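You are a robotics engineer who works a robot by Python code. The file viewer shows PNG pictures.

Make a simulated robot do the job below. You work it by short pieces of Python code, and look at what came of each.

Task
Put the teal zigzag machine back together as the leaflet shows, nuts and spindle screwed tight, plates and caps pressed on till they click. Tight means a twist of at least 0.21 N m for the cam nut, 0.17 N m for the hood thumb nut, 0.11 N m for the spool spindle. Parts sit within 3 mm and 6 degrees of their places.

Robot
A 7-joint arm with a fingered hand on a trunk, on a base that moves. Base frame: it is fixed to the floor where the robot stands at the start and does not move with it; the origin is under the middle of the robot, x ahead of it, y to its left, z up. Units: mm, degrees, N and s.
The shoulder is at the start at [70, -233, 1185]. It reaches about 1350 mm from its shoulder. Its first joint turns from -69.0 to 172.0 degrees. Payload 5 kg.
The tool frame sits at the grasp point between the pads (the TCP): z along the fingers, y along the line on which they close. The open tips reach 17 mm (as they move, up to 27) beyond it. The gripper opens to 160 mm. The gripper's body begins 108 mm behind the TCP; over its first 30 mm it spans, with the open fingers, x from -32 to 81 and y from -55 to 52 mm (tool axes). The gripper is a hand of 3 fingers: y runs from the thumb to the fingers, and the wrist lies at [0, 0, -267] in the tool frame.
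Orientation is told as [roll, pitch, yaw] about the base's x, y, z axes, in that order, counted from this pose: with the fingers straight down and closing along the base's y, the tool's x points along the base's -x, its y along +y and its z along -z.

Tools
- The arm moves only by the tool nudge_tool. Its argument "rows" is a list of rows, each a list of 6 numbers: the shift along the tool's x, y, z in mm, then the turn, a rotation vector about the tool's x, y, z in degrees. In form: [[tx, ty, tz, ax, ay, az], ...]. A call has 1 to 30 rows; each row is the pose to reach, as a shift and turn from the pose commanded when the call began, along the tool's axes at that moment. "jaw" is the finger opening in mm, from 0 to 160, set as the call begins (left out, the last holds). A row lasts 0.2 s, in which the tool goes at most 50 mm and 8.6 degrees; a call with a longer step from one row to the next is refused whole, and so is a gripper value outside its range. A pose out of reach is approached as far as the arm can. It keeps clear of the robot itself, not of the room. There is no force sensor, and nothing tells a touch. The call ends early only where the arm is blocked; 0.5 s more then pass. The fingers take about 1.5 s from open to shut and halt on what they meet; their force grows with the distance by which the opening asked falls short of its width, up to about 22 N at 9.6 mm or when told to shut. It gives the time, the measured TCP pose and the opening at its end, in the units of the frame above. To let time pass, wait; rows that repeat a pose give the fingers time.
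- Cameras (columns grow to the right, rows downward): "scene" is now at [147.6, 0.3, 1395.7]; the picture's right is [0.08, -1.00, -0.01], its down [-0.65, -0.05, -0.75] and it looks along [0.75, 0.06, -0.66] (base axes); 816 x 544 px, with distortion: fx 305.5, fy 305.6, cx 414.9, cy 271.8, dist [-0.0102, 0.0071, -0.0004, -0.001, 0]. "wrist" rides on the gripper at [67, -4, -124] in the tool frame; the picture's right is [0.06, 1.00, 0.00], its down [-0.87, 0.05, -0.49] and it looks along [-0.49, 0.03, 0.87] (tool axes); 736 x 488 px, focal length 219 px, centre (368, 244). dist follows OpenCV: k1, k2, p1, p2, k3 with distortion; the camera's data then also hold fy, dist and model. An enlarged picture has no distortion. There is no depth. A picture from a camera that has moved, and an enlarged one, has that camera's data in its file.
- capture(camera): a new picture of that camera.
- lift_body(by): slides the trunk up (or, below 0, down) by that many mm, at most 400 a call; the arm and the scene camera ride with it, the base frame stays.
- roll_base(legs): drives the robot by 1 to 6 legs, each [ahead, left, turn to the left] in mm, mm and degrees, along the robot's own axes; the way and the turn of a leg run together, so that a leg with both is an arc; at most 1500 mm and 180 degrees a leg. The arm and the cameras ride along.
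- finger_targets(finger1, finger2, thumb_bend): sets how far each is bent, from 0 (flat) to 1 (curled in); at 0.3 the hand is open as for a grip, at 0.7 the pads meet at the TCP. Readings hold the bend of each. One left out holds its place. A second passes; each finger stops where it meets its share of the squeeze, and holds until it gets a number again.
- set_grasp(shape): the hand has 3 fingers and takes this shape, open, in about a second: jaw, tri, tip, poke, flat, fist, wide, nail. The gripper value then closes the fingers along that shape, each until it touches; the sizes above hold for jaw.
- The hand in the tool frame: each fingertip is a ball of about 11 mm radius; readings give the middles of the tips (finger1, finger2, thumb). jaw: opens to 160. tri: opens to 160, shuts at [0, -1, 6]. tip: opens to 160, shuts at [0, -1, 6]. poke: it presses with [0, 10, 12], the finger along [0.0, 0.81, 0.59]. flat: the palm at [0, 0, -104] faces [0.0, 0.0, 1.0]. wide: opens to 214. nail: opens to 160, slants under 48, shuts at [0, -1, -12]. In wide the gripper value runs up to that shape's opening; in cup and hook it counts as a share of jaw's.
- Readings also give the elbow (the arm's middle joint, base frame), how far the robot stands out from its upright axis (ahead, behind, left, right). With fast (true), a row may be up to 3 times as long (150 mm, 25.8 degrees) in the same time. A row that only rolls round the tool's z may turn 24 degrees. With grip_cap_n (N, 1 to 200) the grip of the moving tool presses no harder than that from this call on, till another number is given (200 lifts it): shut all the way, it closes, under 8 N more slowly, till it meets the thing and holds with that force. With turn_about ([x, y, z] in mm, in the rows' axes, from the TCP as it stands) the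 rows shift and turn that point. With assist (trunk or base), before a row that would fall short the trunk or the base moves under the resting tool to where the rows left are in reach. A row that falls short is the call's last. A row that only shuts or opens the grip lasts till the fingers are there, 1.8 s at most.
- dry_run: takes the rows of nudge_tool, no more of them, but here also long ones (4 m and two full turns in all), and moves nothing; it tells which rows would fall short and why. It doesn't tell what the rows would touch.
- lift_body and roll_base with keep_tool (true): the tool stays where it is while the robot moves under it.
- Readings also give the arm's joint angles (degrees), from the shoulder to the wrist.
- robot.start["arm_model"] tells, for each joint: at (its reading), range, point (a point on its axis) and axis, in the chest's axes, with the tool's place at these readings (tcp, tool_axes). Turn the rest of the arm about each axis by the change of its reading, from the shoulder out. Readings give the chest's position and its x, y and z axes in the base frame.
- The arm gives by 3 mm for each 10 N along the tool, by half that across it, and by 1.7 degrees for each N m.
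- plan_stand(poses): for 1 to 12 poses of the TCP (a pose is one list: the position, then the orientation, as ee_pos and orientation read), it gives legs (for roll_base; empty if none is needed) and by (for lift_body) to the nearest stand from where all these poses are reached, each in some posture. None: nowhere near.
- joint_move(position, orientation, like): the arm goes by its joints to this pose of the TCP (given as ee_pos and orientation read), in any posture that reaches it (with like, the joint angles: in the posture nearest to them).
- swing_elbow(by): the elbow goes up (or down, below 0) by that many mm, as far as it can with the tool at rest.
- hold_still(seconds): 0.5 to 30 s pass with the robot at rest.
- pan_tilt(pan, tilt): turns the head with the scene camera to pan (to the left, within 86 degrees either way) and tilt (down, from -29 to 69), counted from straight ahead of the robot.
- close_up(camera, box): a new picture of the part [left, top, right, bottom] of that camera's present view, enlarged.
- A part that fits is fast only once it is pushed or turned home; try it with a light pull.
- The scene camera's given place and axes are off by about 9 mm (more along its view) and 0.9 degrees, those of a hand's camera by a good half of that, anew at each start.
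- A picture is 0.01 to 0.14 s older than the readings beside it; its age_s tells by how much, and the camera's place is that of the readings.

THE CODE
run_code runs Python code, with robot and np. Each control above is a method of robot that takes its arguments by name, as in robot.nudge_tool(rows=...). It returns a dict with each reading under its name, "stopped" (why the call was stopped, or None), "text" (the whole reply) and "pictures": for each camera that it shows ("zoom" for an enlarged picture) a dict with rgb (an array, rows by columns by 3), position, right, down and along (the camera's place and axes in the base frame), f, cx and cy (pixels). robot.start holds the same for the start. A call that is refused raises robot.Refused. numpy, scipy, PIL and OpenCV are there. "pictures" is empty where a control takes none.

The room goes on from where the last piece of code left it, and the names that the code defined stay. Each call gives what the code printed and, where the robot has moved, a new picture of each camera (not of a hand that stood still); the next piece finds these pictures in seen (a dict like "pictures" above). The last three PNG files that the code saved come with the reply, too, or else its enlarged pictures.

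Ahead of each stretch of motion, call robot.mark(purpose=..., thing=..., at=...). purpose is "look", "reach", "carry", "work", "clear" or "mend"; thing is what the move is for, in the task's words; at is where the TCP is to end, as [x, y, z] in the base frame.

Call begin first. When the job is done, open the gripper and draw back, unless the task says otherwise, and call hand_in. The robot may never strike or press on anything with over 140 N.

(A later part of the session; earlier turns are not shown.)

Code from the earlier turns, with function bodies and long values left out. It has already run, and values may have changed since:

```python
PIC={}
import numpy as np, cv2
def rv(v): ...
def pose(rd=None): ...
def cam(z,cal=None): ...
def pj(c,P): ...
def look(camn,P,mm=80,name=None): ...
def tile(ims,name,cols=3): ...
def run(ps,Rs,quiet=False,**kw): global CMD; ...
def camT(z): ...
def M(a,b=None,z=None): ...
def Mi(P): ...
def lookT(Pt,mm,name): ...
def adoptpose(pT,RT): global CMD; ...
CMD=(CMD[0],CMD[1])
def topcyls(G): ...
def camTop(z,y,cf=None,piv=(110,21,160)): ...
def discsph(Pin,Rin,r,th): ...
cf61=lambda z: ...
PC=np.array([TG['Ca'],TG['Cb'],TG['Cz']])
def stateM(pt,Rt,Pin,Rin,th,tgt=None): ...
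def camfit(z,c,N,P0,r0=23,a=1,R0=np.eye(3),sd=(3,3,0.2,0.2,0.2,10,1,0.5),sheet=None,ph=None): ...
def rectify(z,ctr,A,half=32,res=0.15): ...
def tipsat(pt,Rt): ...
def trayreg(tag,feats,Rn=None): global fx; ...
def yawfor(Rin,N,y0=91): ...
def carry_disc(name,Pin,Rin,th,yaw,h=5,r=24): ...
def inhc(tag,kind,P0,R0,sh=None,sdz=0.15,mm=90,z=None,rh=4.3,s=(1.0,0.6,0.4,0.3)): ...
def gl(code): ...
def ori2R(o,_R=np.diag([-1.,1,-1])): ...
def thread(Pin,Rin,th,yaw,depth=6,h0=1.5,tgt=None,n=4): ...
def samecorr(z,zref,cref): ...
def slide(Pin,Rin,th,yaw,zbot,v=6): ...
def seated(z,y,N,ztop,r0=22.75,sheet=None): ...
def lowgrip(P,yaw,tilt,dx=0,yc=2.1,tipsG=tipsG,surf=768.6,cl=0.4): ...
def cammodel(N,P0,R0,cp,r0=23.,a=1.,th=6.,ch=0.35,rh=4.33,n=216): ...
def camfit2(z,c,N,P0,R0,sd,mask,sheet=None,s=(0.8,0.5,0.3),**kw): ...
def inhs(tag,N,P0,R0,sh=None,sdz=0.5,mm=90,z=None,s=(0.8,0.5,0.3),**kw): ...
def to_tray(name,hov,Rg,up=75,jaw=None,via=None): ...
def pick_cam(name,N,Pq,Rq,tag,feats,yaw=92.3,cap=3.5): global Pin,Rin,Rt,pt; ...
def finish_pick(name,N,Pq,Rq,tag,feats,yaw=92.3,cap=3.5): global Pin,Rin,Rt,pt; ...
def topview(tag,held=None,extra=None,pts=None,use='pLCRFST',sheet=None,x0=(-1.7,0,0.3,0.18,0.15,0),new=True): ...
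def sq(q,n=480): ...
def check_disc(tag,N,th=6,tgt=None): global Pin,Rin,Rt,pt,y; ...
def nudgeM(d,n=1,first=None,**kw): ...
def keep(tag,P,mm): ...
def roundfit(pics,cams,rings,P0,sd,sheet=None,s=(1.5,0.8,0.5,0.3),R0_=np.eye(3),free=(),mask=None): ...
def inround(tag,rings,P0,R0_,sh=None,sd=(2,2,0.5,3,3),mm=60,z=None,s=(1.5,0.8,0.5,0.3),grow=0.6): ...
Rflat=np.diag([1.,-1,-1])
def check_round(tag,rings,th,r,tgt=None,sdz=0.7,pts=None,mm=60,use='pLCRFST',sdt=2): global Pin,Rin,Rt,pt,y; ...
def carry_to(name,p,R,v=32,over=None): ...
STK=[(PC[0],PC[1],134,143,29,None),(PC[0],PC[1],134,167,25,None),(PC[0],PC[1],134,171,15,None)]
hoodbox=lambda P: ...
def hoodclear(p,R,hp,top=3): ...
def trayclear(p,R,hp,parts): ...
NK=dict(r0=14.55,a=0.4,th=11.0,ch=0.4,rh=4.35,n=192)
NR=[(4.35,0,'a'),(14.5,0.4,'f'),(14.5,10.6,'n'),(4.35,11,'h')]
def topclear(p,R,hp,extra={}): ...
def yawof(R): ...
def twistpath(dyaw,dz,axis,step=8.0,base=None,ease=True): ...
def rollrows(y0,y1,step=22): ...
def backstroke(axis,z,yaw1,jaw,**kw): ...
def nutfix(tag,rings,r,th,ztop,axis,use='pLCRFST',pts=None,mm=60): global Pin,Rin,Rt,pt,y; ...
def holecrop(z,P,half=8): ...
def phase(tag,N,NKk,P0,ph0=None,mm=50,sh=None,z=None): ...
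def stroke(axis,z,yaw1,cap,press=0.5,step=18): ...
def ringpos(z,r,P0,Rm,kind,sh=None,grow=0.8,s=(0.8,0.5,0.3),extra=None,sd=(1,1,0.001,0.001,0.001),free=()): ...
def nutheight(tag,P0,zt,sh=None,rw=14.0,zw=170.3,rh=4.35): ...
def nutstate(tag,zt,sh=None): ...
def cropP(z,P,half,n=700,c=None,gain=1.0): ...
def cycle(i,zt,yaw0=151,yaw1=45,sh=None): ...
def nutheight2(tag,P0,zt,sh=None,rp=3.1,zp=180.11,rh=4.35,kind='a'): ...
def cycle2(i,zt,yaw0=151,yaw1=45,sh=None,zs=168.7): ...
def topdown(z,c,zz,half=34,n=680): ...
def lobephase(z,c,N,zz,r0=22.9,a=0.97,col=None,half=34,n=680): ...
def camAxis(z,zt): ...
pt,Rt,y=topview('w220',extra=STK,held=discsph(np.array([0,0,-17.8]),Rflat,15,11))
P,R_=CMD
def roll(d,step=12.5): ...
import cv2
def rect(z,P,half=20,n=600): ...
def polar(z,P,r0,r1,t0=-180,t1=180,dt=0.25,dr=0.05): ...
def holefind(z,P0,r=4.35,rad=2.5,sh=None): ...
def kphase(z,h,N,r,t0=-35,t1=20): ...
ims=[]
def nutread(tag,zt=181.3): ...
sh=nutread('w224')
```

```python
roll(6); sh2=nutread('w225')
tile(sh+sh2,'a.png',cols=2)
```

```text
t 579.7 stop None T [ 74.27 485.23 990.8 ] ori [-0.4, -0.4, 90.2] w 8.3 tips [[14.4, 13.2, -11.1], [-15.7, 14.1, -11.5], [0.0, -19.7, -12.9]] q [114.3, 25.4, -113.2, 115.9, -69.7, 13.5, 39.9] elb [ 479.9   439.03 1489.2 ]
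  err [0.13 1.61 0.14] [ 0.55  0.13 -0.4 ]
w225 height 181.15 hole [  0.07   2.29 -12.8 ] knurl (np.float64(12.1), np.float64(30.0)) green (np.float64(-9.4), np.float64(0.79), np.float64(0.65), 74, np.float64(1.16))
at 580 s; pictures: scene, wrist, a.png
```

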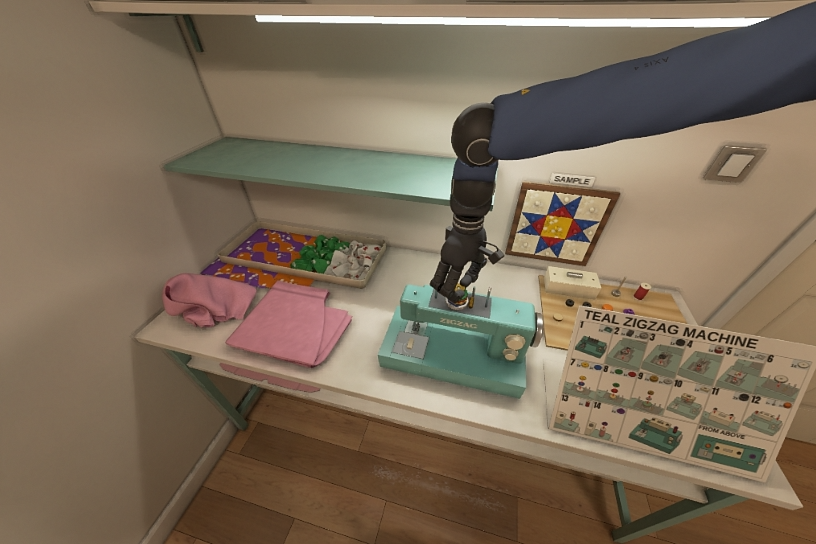

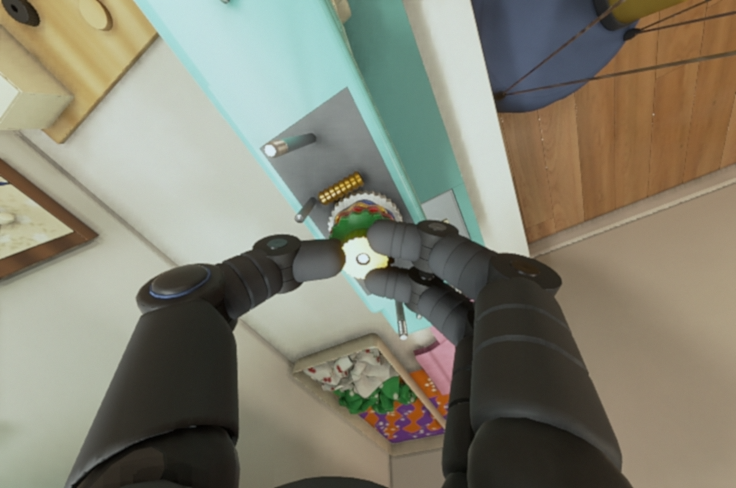

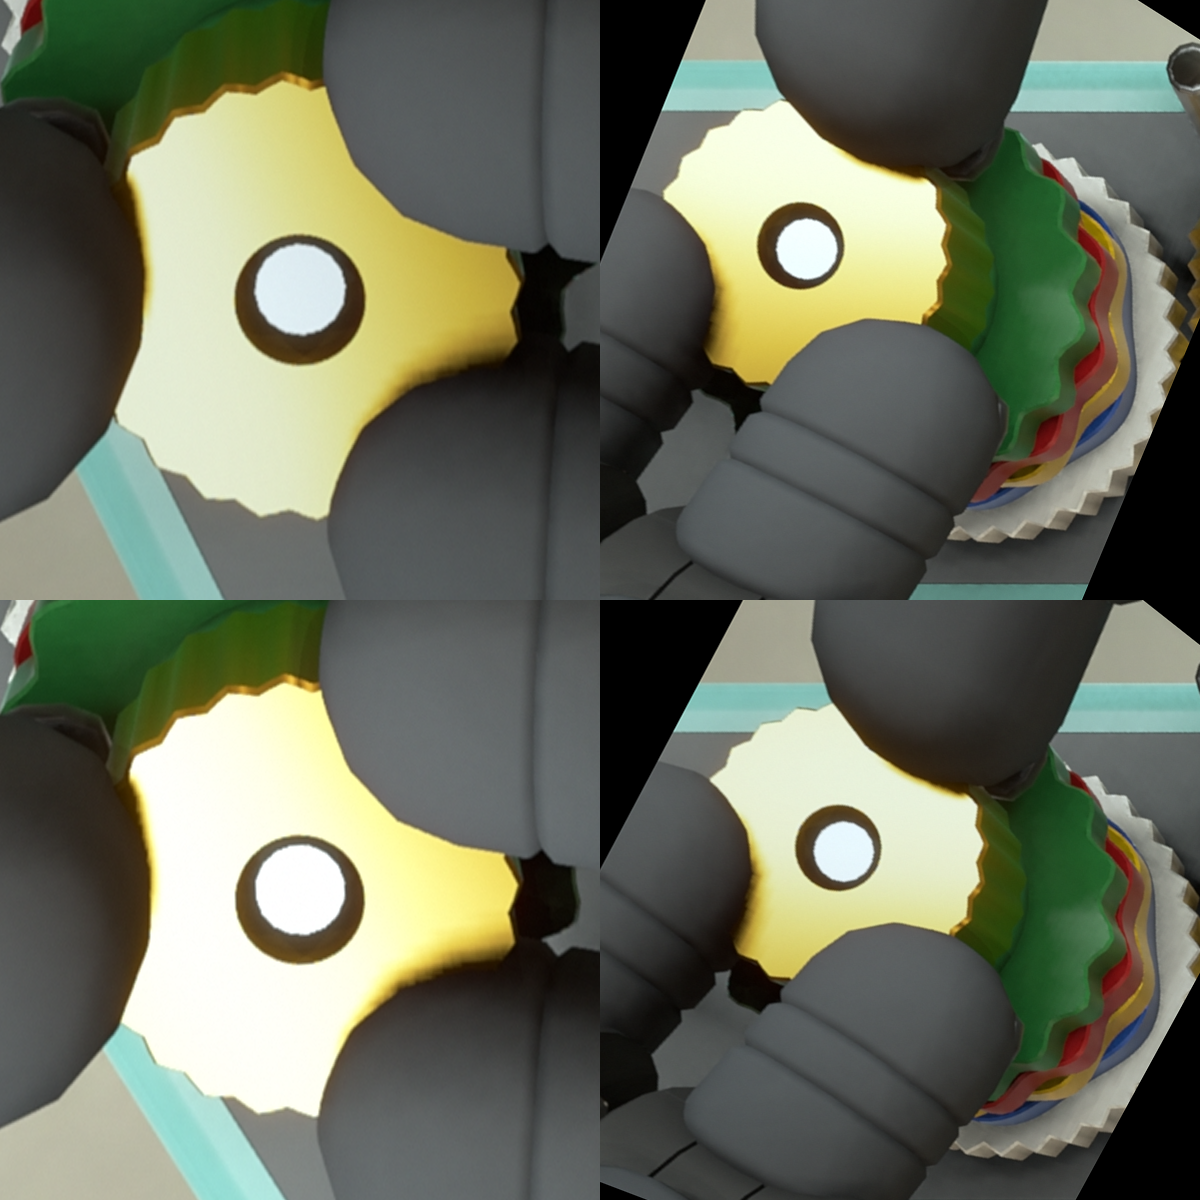

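```python
roll(11); sh3=nutread('w226')
tile(sh2+sh3,'a.png',cols=2); print(yawof(CMD[1]))
```

```text
t 580.3 stop None T [ 74.74 485.06 990.7 ] ori [-0.5, -0.2, 79.2] w 7.4 tips [[14.9, 12.5, -10.5], [-15.1, 13.4, -11.5], [0.3, -18.8, -12.4]] q [114.0, 25.3, -113.0, 115.7, -70.1, 13.5, 50.6] elb [ 478.48  442.26 1486.  ]
  err [0.61 1.43 0.04] [ 0.5  -0.19 -0.4 ]
w226 height 181.06 hole [  0.1    2.43 -12.8 ] knurl (np.float64(12.9), np.float64(27.7)) green (np.float64(-8.8), np.float64(0.42), np.float64(0.22), 42, np.float64(-0.04))
48.0
at 580 s; pictures: scene, wrist, a.png
```

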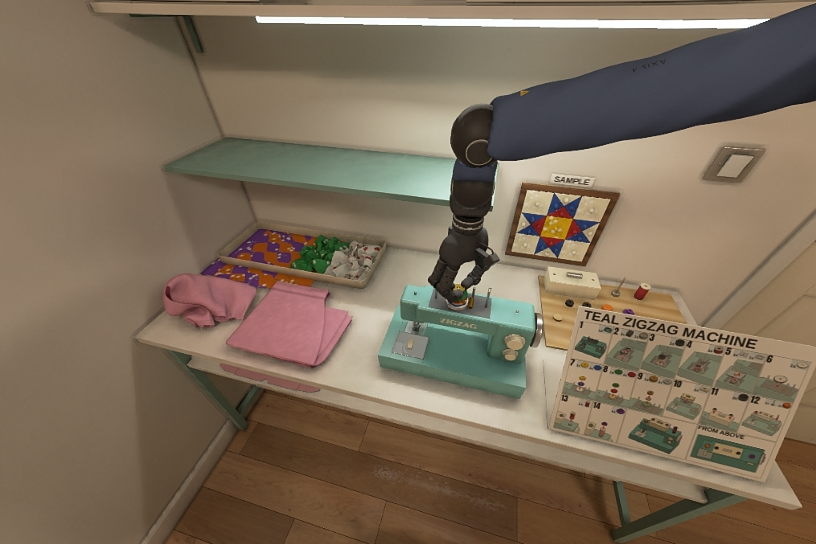

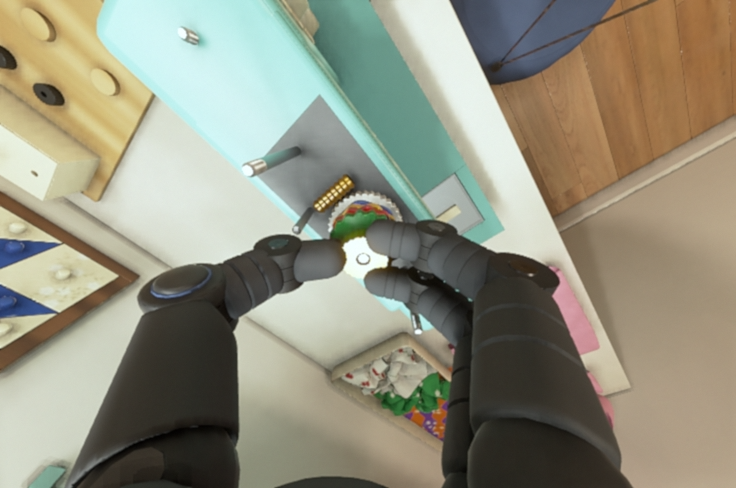

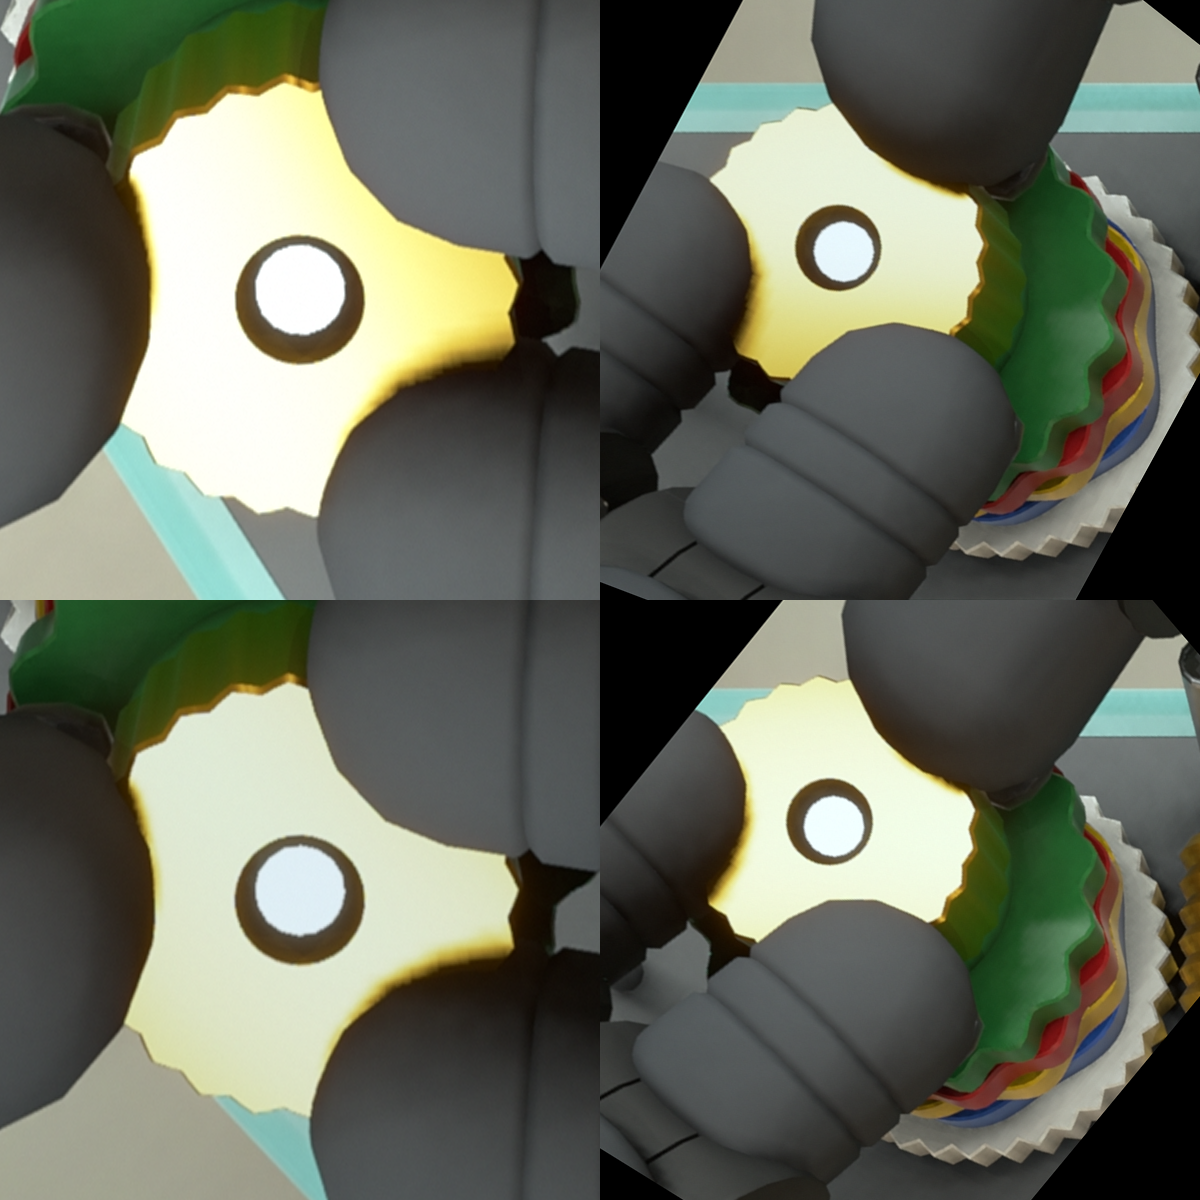

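```python
backstroke(PC,168.6,148,36)
top,bot,n=nutfix('w227',NR[:3],15,11,181.1,PC)
print(Mi(pt),yawof(Rt)); z=PIC['w227_2']; print(lobephase(z,camTop(z,y),18,166.4))
sh=nutread('w227r',181.1); tile(sh,'b.png',cols=2)
look('scene',M(np.array([PC[0],PC[1],175])),90,'s227'); tile([cropP(PIC['s227'],M(np.array([PC[0],PC[1],172])),32,gain=1.4)],'c.png',cols=1)
```

```text
t 583.5 stop None T [ 74.55 484.94 989.2 ] ori [-0.3, 0.0, 179.8] w 36.5 tips [[15.0, 29.3, -12.4], [-14.3, 28.0, -12.2], [0.1, -29.8, -12.3]] q [119.1, 23.3, -120.2, 116.2, -62.5, 15.8, -48.6] elb [ 462.26  422.18 1526.3 ]
  err [ 0.42  1.31 -0.76] [0.16 0.25 0.2 ]
in hand [ -1.35  -0.11 -12.5 ] tilt [0.2  0.01]
reg [-2.41 -2.53  0.33  0.07  0.32 -0.01] tool [102.26  21.91 168.07]
part bottom - target [ -0.28  -0.28 -11.54]  top-target [-0.25 -0.27 -0.54] tilt(a,b) [0.15 0.04]
[102.26  21.91 168.07] 148.2496525311708
(np.float64(9.8), np.float64(0.98), np.float64(0.38), 96, np.float64(0.47))
w227r height 181.09 hole [ -1.15  -0.1  -12.8 ] knurl (np.float64(9.4), np.float64(21.6)) green (np.float64(-4.1), np.float64(6.94), np.float64(0.01), 7, np.float64(-1228.42))
at 583 s; pictures: scene, wrist, a.png, b.png, c.png
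```

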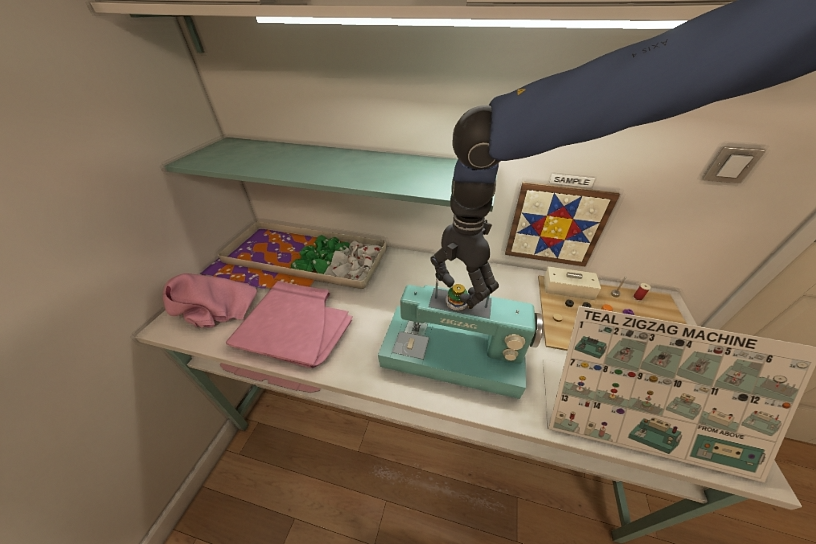

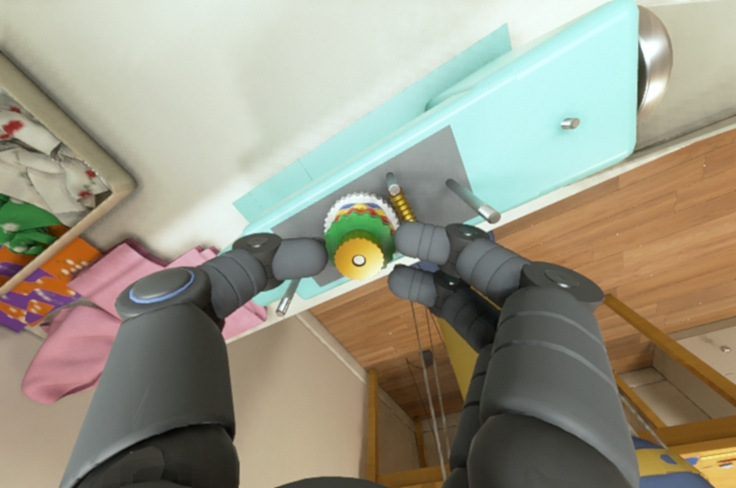

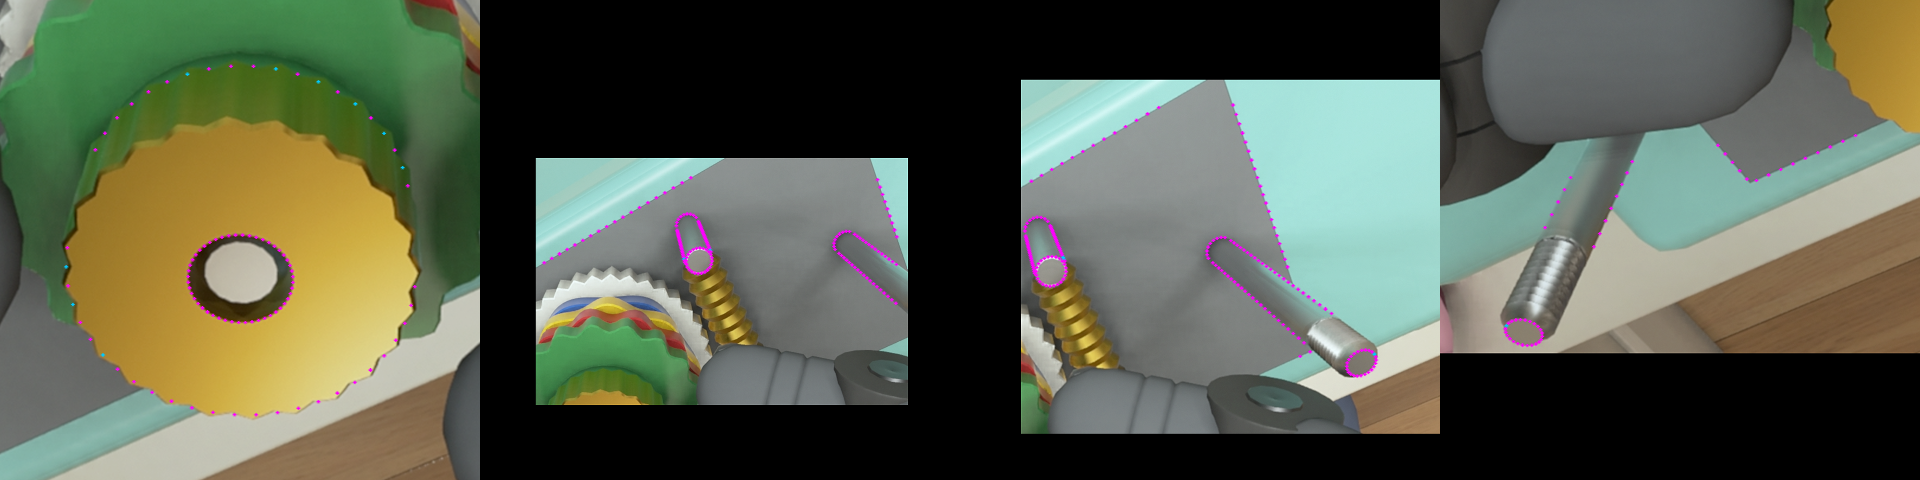

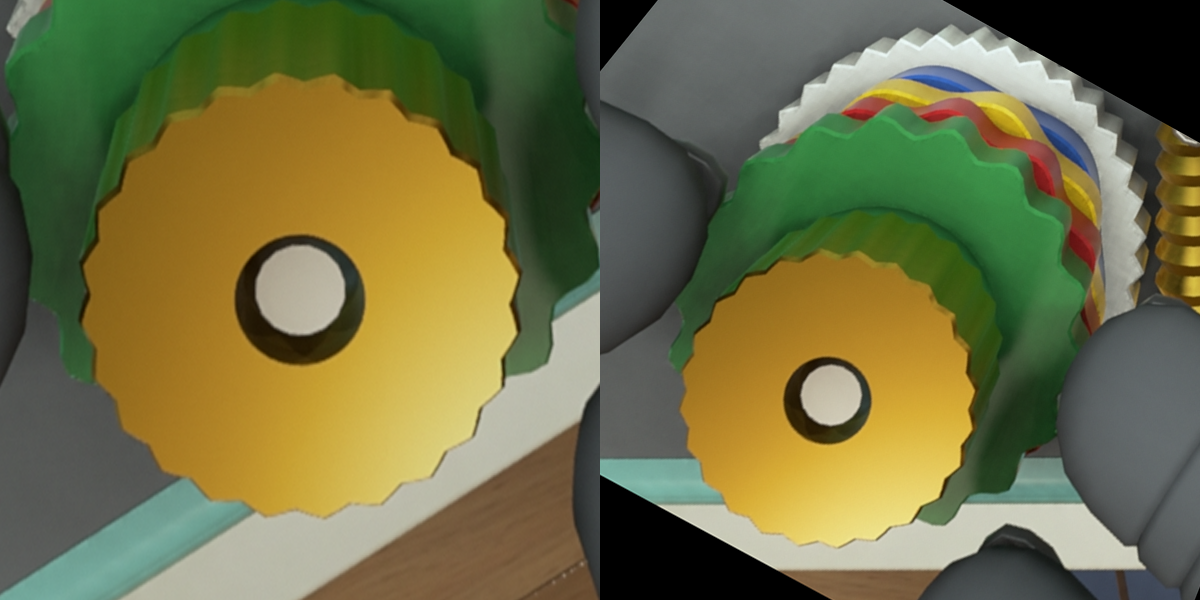

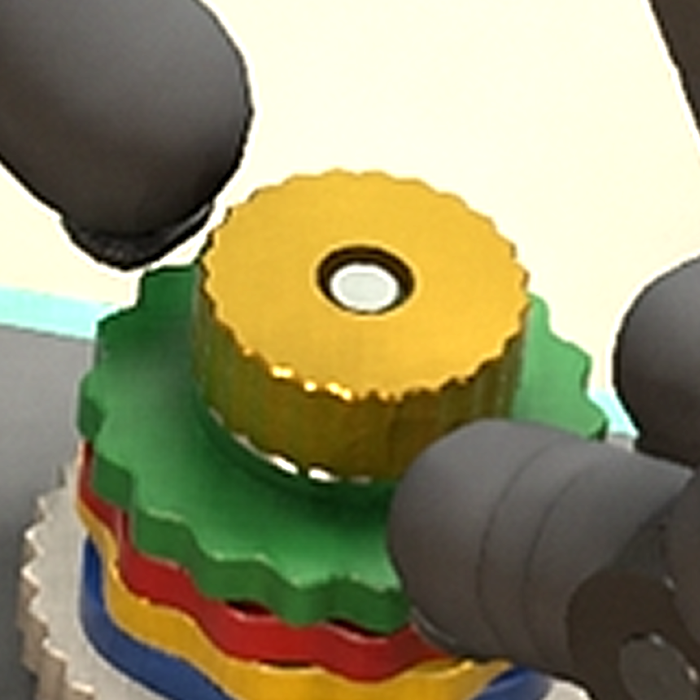

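```python
adoptpose(pt+0.15*(CMD[0]-pt),CMD[1]); R_=CMD[1]; P=M(np.array([PC[0],PC[1],167.7]))
run([P,P],[R_,R_],jaw=0,grip_cap_n=200)
def nutread(tag,zt=181.1,zh=-13.4):
    z=lookT([0,0,zh],70,tag); h=holefind(z,(0,0,zh)); H=nutheight2(tag,h,zt)
    print(tag,'height',round(H[0],2),'hole',h,'knurl',kphase(z,h,24,15.0))
    return [rect(z,h)]
sh=nutread('w228'); roll(37.5); sh+=nutread('w229'); tile(sh,'a.png',cols=2)
```

```text
t 585.1 stop None T [ 74.14 482.73 990.4 ] ori [-0.4, 0.0, 179.5] w 16.8 tips [[15.0, 17.4, -11.4], [-15.2, 16.3, -12.3], [0.6, -22.9, -14.4]] q [119.0, 23.2, -120.1, 116.3, -62.5, 15.8, -48.1] elb [ 464.56  423.82 1526.6 ]
  err [ 0.   -0.89  1.34] [ 0.21  0.34 -0.1 ]
w228 height 181.09 hole [  0.07   0.31 -13.4 ] knurl (np.float64(8.3), np.float64(19.6))
t 586.2 stop None T [ 74.14 482.73 990.9 ] ori [-0.1, -0.2, 142.1] w 14.4 tips [[15.3, 16.1, -11.3], [-15.1, 16.2, -10.8], [0.6, -22.9, -14.4]] q [116.6, 24.3, -116.8, 115.9, -65.9, 15.0, -11.4] elb [ 471.15  431.86 1509.3 ]
  err [ 0.   -0.89  1.84] [ 0.02  0.22 -0.  ]
w229 height 180.96 hole [  0.45   0.11 -13.4 ] knurl (np.float64(5.2), np.float64(23.5))
at 586 s; pictures: scene, wrist, a.png
```

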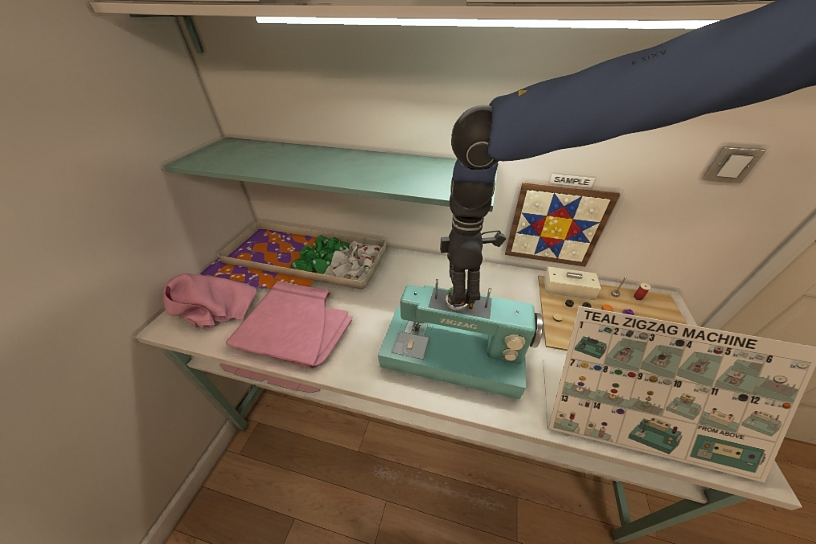

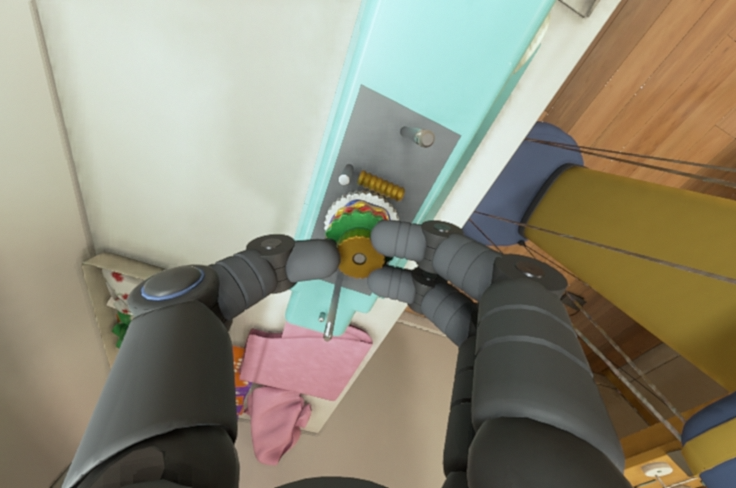

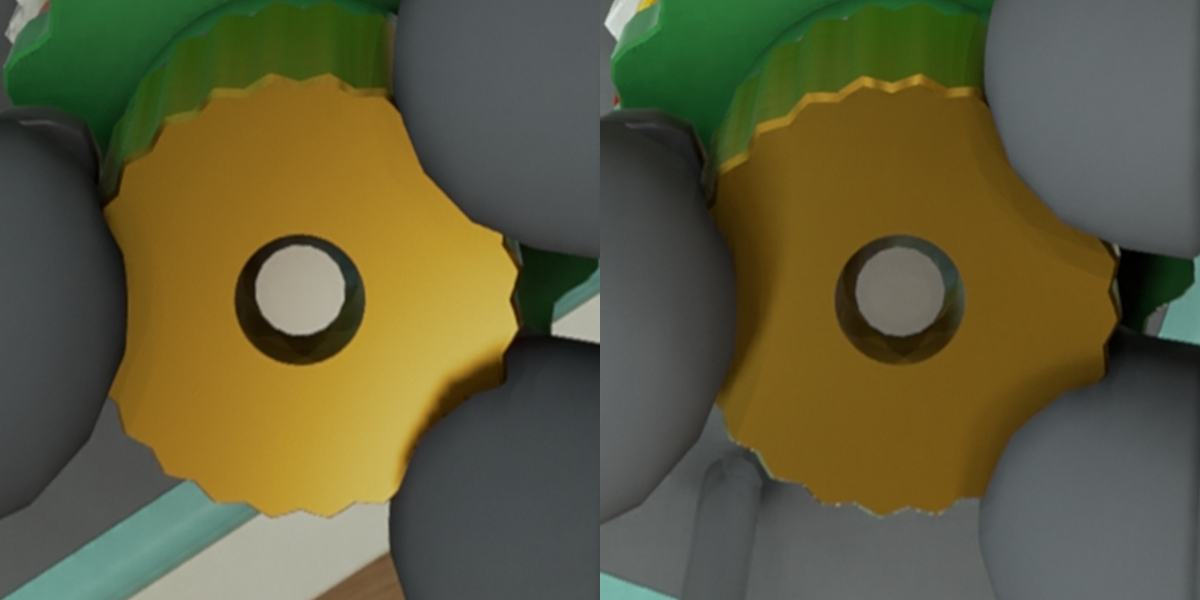

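```python
roll(37.5); sh+=nutread('w230',180.9); tile(sh[-2:],'a.png',cols=2)
```

```text
t 587.3 stop None T [ 73.26 483.03 990.3 ] ori [-0.2, -0.2, 104.3] w 11.4 tips [[15.1, 13.9, -11.8], [-15.1, 12.5, -12.2], [0.2, -21.3, -13.2]] q [114.9, 24.9, -114.4, 115.8, -68.4, 14.0, 26.0] elb [ 479.28  435.54 1492.4 ]
  err [-0.87 -0.59  1.24] [ 0.25  0.13 -0.3 ]
w230 height 180.84 hole [  0.37   0.67 -13.4 ] knurl (np.float64(1.9), np.float64(36.3))
at 587 s; pictures: scene, wrist, a.png
```

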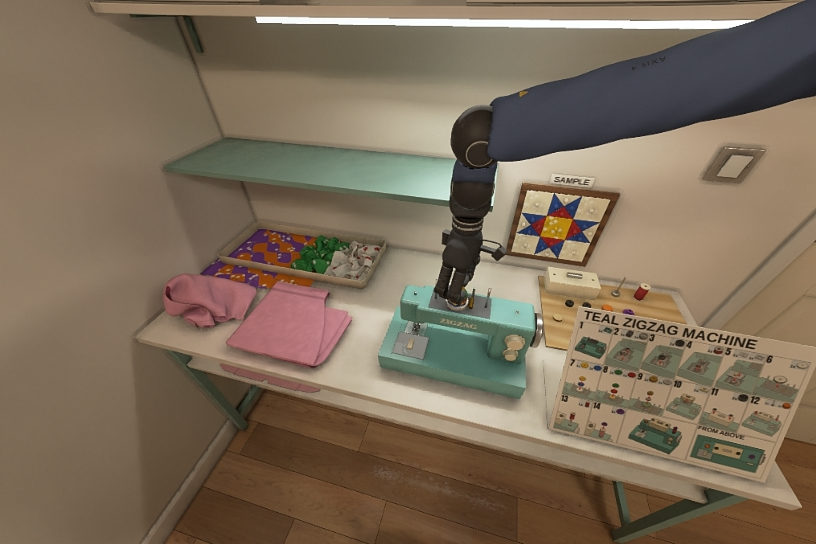

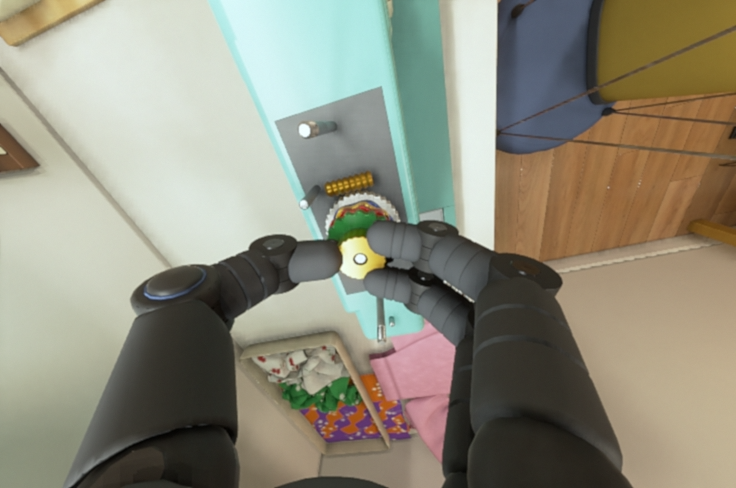

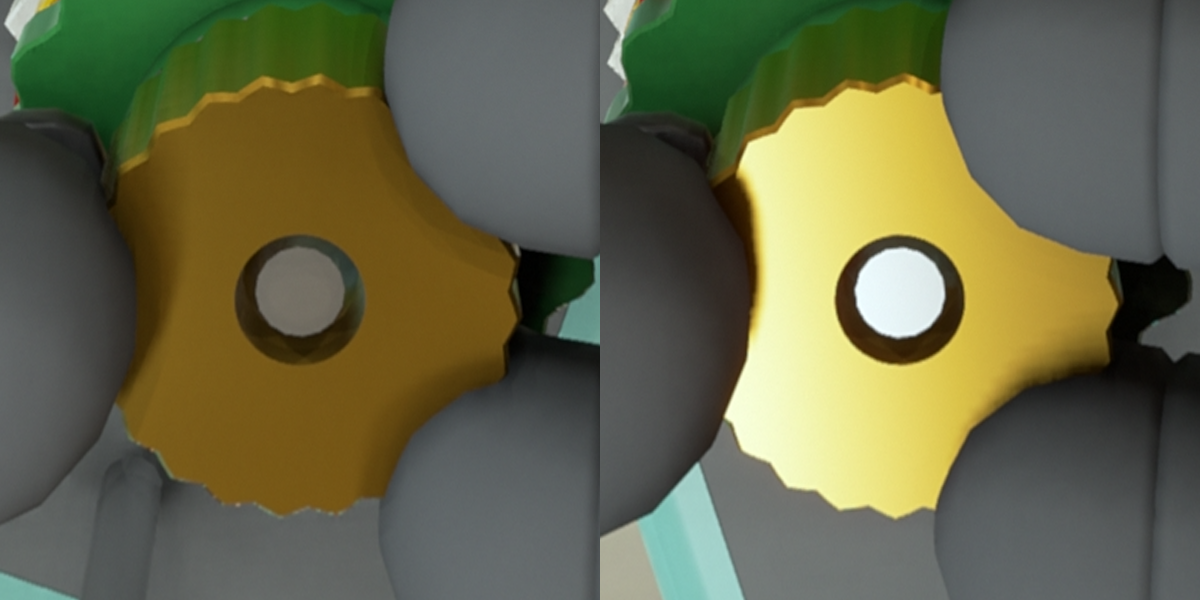

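```python
roll(27); sh+=nutread('w231',180.8); tile(sh[-2:],'a.png',cols=2)
```

```text
t 588.4 stop None T [ 74.5  484.85 989.9 ] ori [-0.5, -0.4, 77.4] w 8.2 tips [[14.2, 11.8, -11.9], [-15.3, 11.5, -12.2], [-0.7, -19.7, -14.7]] q [113.4, 25.4, -112.4, 115.7, -70.5, 12.9, 52.6] elb [ 479.2  441.7 1481. ]
  err [0.37 1.23 0.84] [ 0.64 -0.06 -0.2 ]
w231 height 180.75 hole [  0.68   1.53 -13.4 ] knurl (np.float64(14.9), np.float64(28.9))
at 588 s; pictures: scene, wrist, a.png
```

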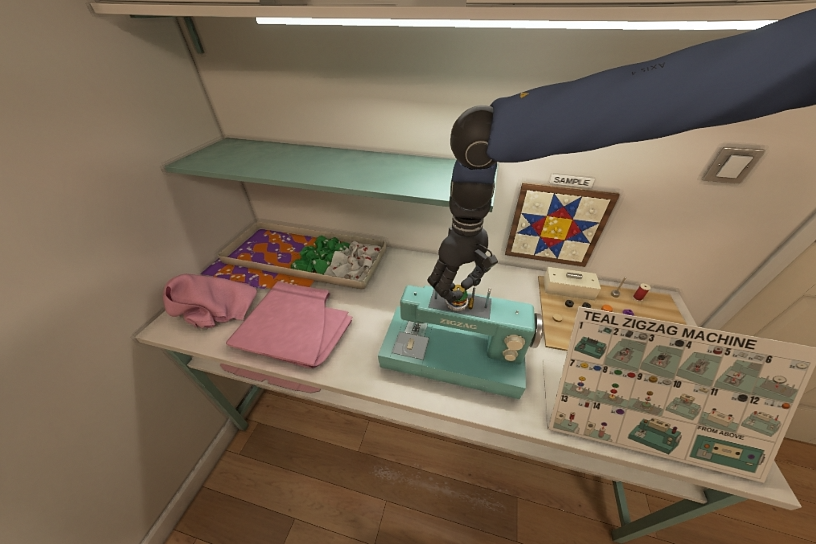

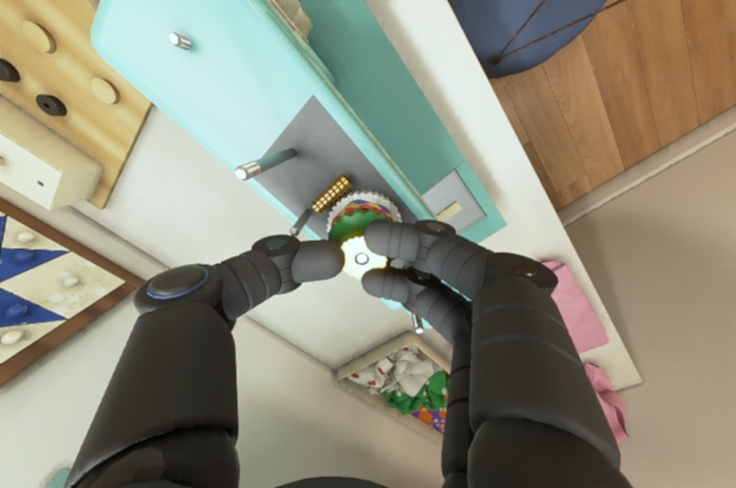

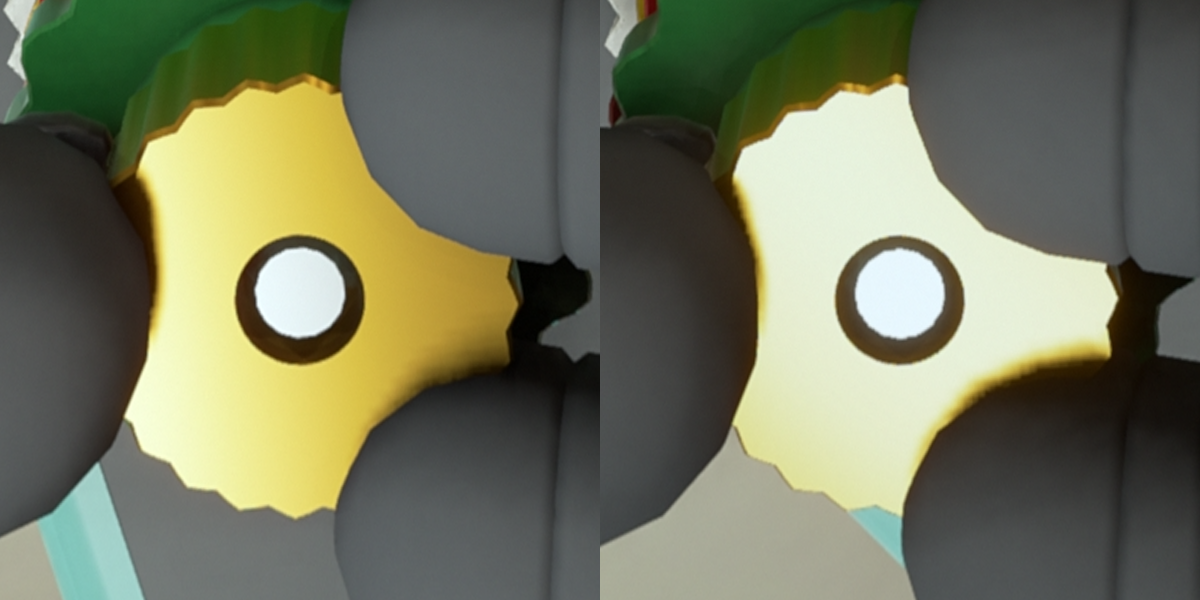

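```python
def regrip(tag,z=167.6,yaw=150,zt=180.7):
    backstroke(PC,z+0.5,yaw,36,quiet=True)
    zz=lookT([0,0,-13],70,tag); h=holefind(zz,(0,0,-13)); 
    pt_,Rt_,y_=topview(tag+'t',extra=STK,held=discsph(h,Rflat,15,11))
    zc_=PIC[tag+'t_2']; print('green',lobephase(zc_,camTop(zc_,y_),18,166.4),'height',nutheight2(tag,h,zt)[0],'knurl',kphase(zz,h,24,15.0))
    adoptpose(pt_+0.25*(CMD[0]-pt_),CMD[1]); R_=CMD[1]; P=M(np.array([PC[0],PC[1],z]))
    return P,R_
P,R_=regrip('w232')
ps=[P,P]; Rs=[R_,R_]
for d in (8,22,37,52.5): ps.append(P); Rs.append(R_@rv(np.array([0,0,float(d)])))
run(ps,Rs,jaw=0,grip_cap_n=200); sh=nutread('w233',180.6)
roll(52.5,17.5); sh+=nutread('w234',180.4); tile(sh,'a.png',cols=2)
```

```text
reg [-1.21 -0.83 -0.05 -0.01  0.21 -0.07] tool [101.51  21.11 168.8 ]
green (np.float64(8.9), np.float64(0.93), np.float64(0.41), 96, np.float64(0.29)) height 180.51871552508783 knurl (np.float64(14.5), np.float64(23.5))
t 592.9 stop None T [ 72.91 485.13 987.6 ] ori [-0.9, -0.2, 128.8] w 14.3 tips [[15.0, 12.8, -14.1], [-14.8, 11.9, -13.6], [0.2, -20.6, -15.8]] q [116.2, 24.5, -116.1, 116.4, -66.5, 13.7, 2.2] elb [ 471.01  435.46 1501.8 ]
  err [-1.22  1.5  -1.36] [ 0.87  0.31 -0.3 ]
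w233 height 179.89 hole [ -1.36   0.15 -13.4 ] knurl (np.float64(14.7), np.float64(9.3))
t 596.6 stop None T [ 74.16 483.54 987.7 ] ori [0.1, -0.3, 76.4] w 10.6 tips [[14.4, 10.5, -13.2], [-14.4, 10.7, -13.6], [0.8, -19.3, -15.2]] q [113.0, 25.6, -112.2, 115.7, -70.4, 13.2, 53.5] elb [ 482.59  443.02 1479.1 ]
  err [ 0.03 -0.09 -1.26] [ 0.14  0.28 -0.2 ]
w234 height 180.59 hole [ -1.21   0.25 -13.4 ] knurl (np.float64(0.6), np.float64(37.3))
at 598 s; pictures: scene, wrist, a.png
```

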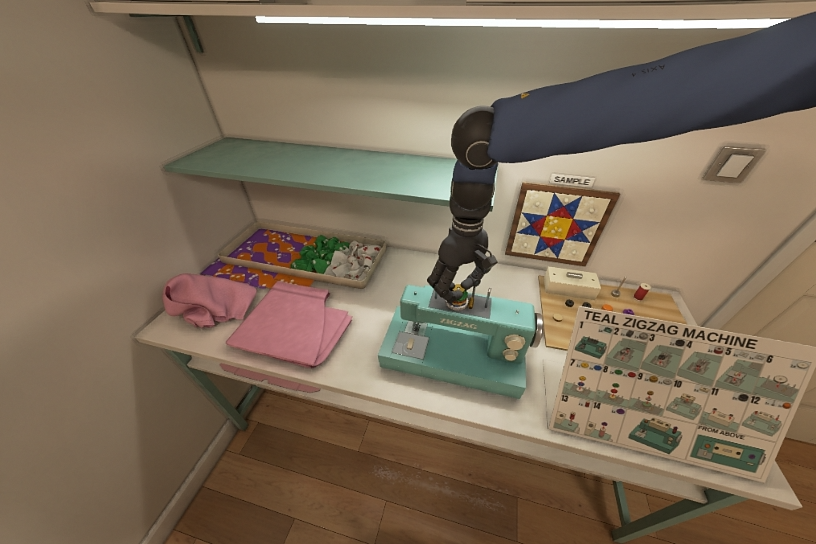

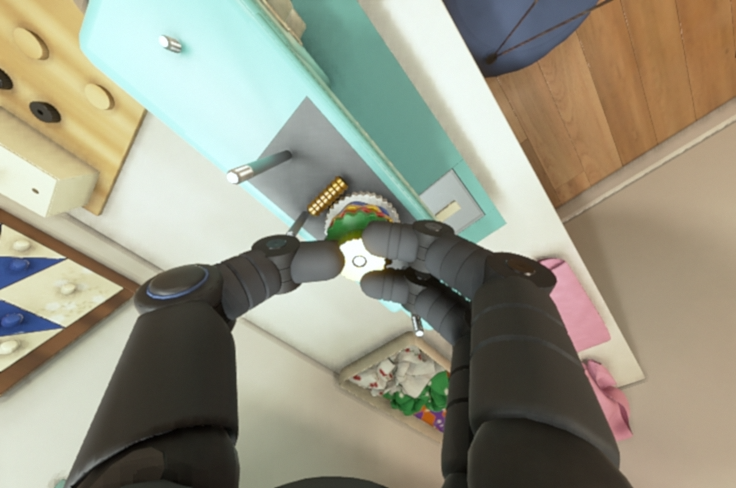

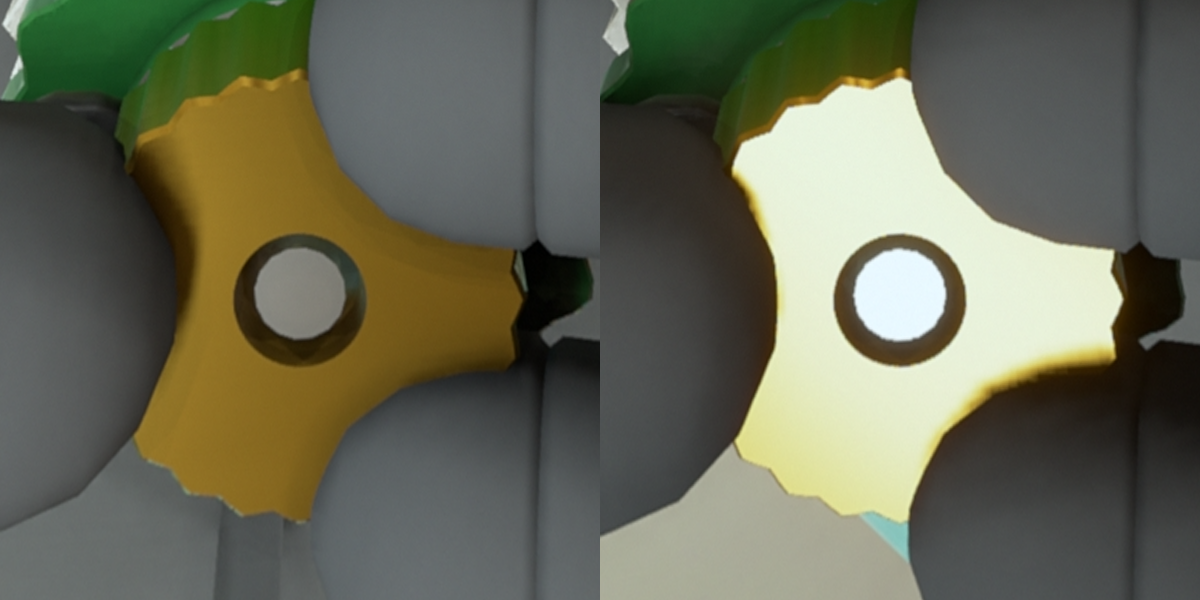

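```python
P,R_=regrip('w235',zt=180.3)
look('scene',M(np.array([PC[0],PC[1],175])),90,'s235')
Pq_=M(np.array([PC[0],PC[1],172]))
tile([cropP(PIC[t],Pq_,26,600,gain=1.4) for t in ('s206','s227','s235')],'c.png',cols=3)
tile([rect(PIC[t],holefind(PIC[t],(0,0,-13))+[4,0,0],24) for t in ('w227r','w232','w235')],'a.png',cols=3)
```

```text
reg [-1.66 -1.12  0.81 -0.1   0.2  -0.07] tool [101.82  20.98 168.05]
green (np.float64(4.6), np.float64(0.94), np.float64(0.36), 96, np.float64(0.16)) height 179.76649471754746 knurl (np.float64(14.8), np.float64(26.0))
at 605 s; pictures: scene, wrist, c.png, a.png
```

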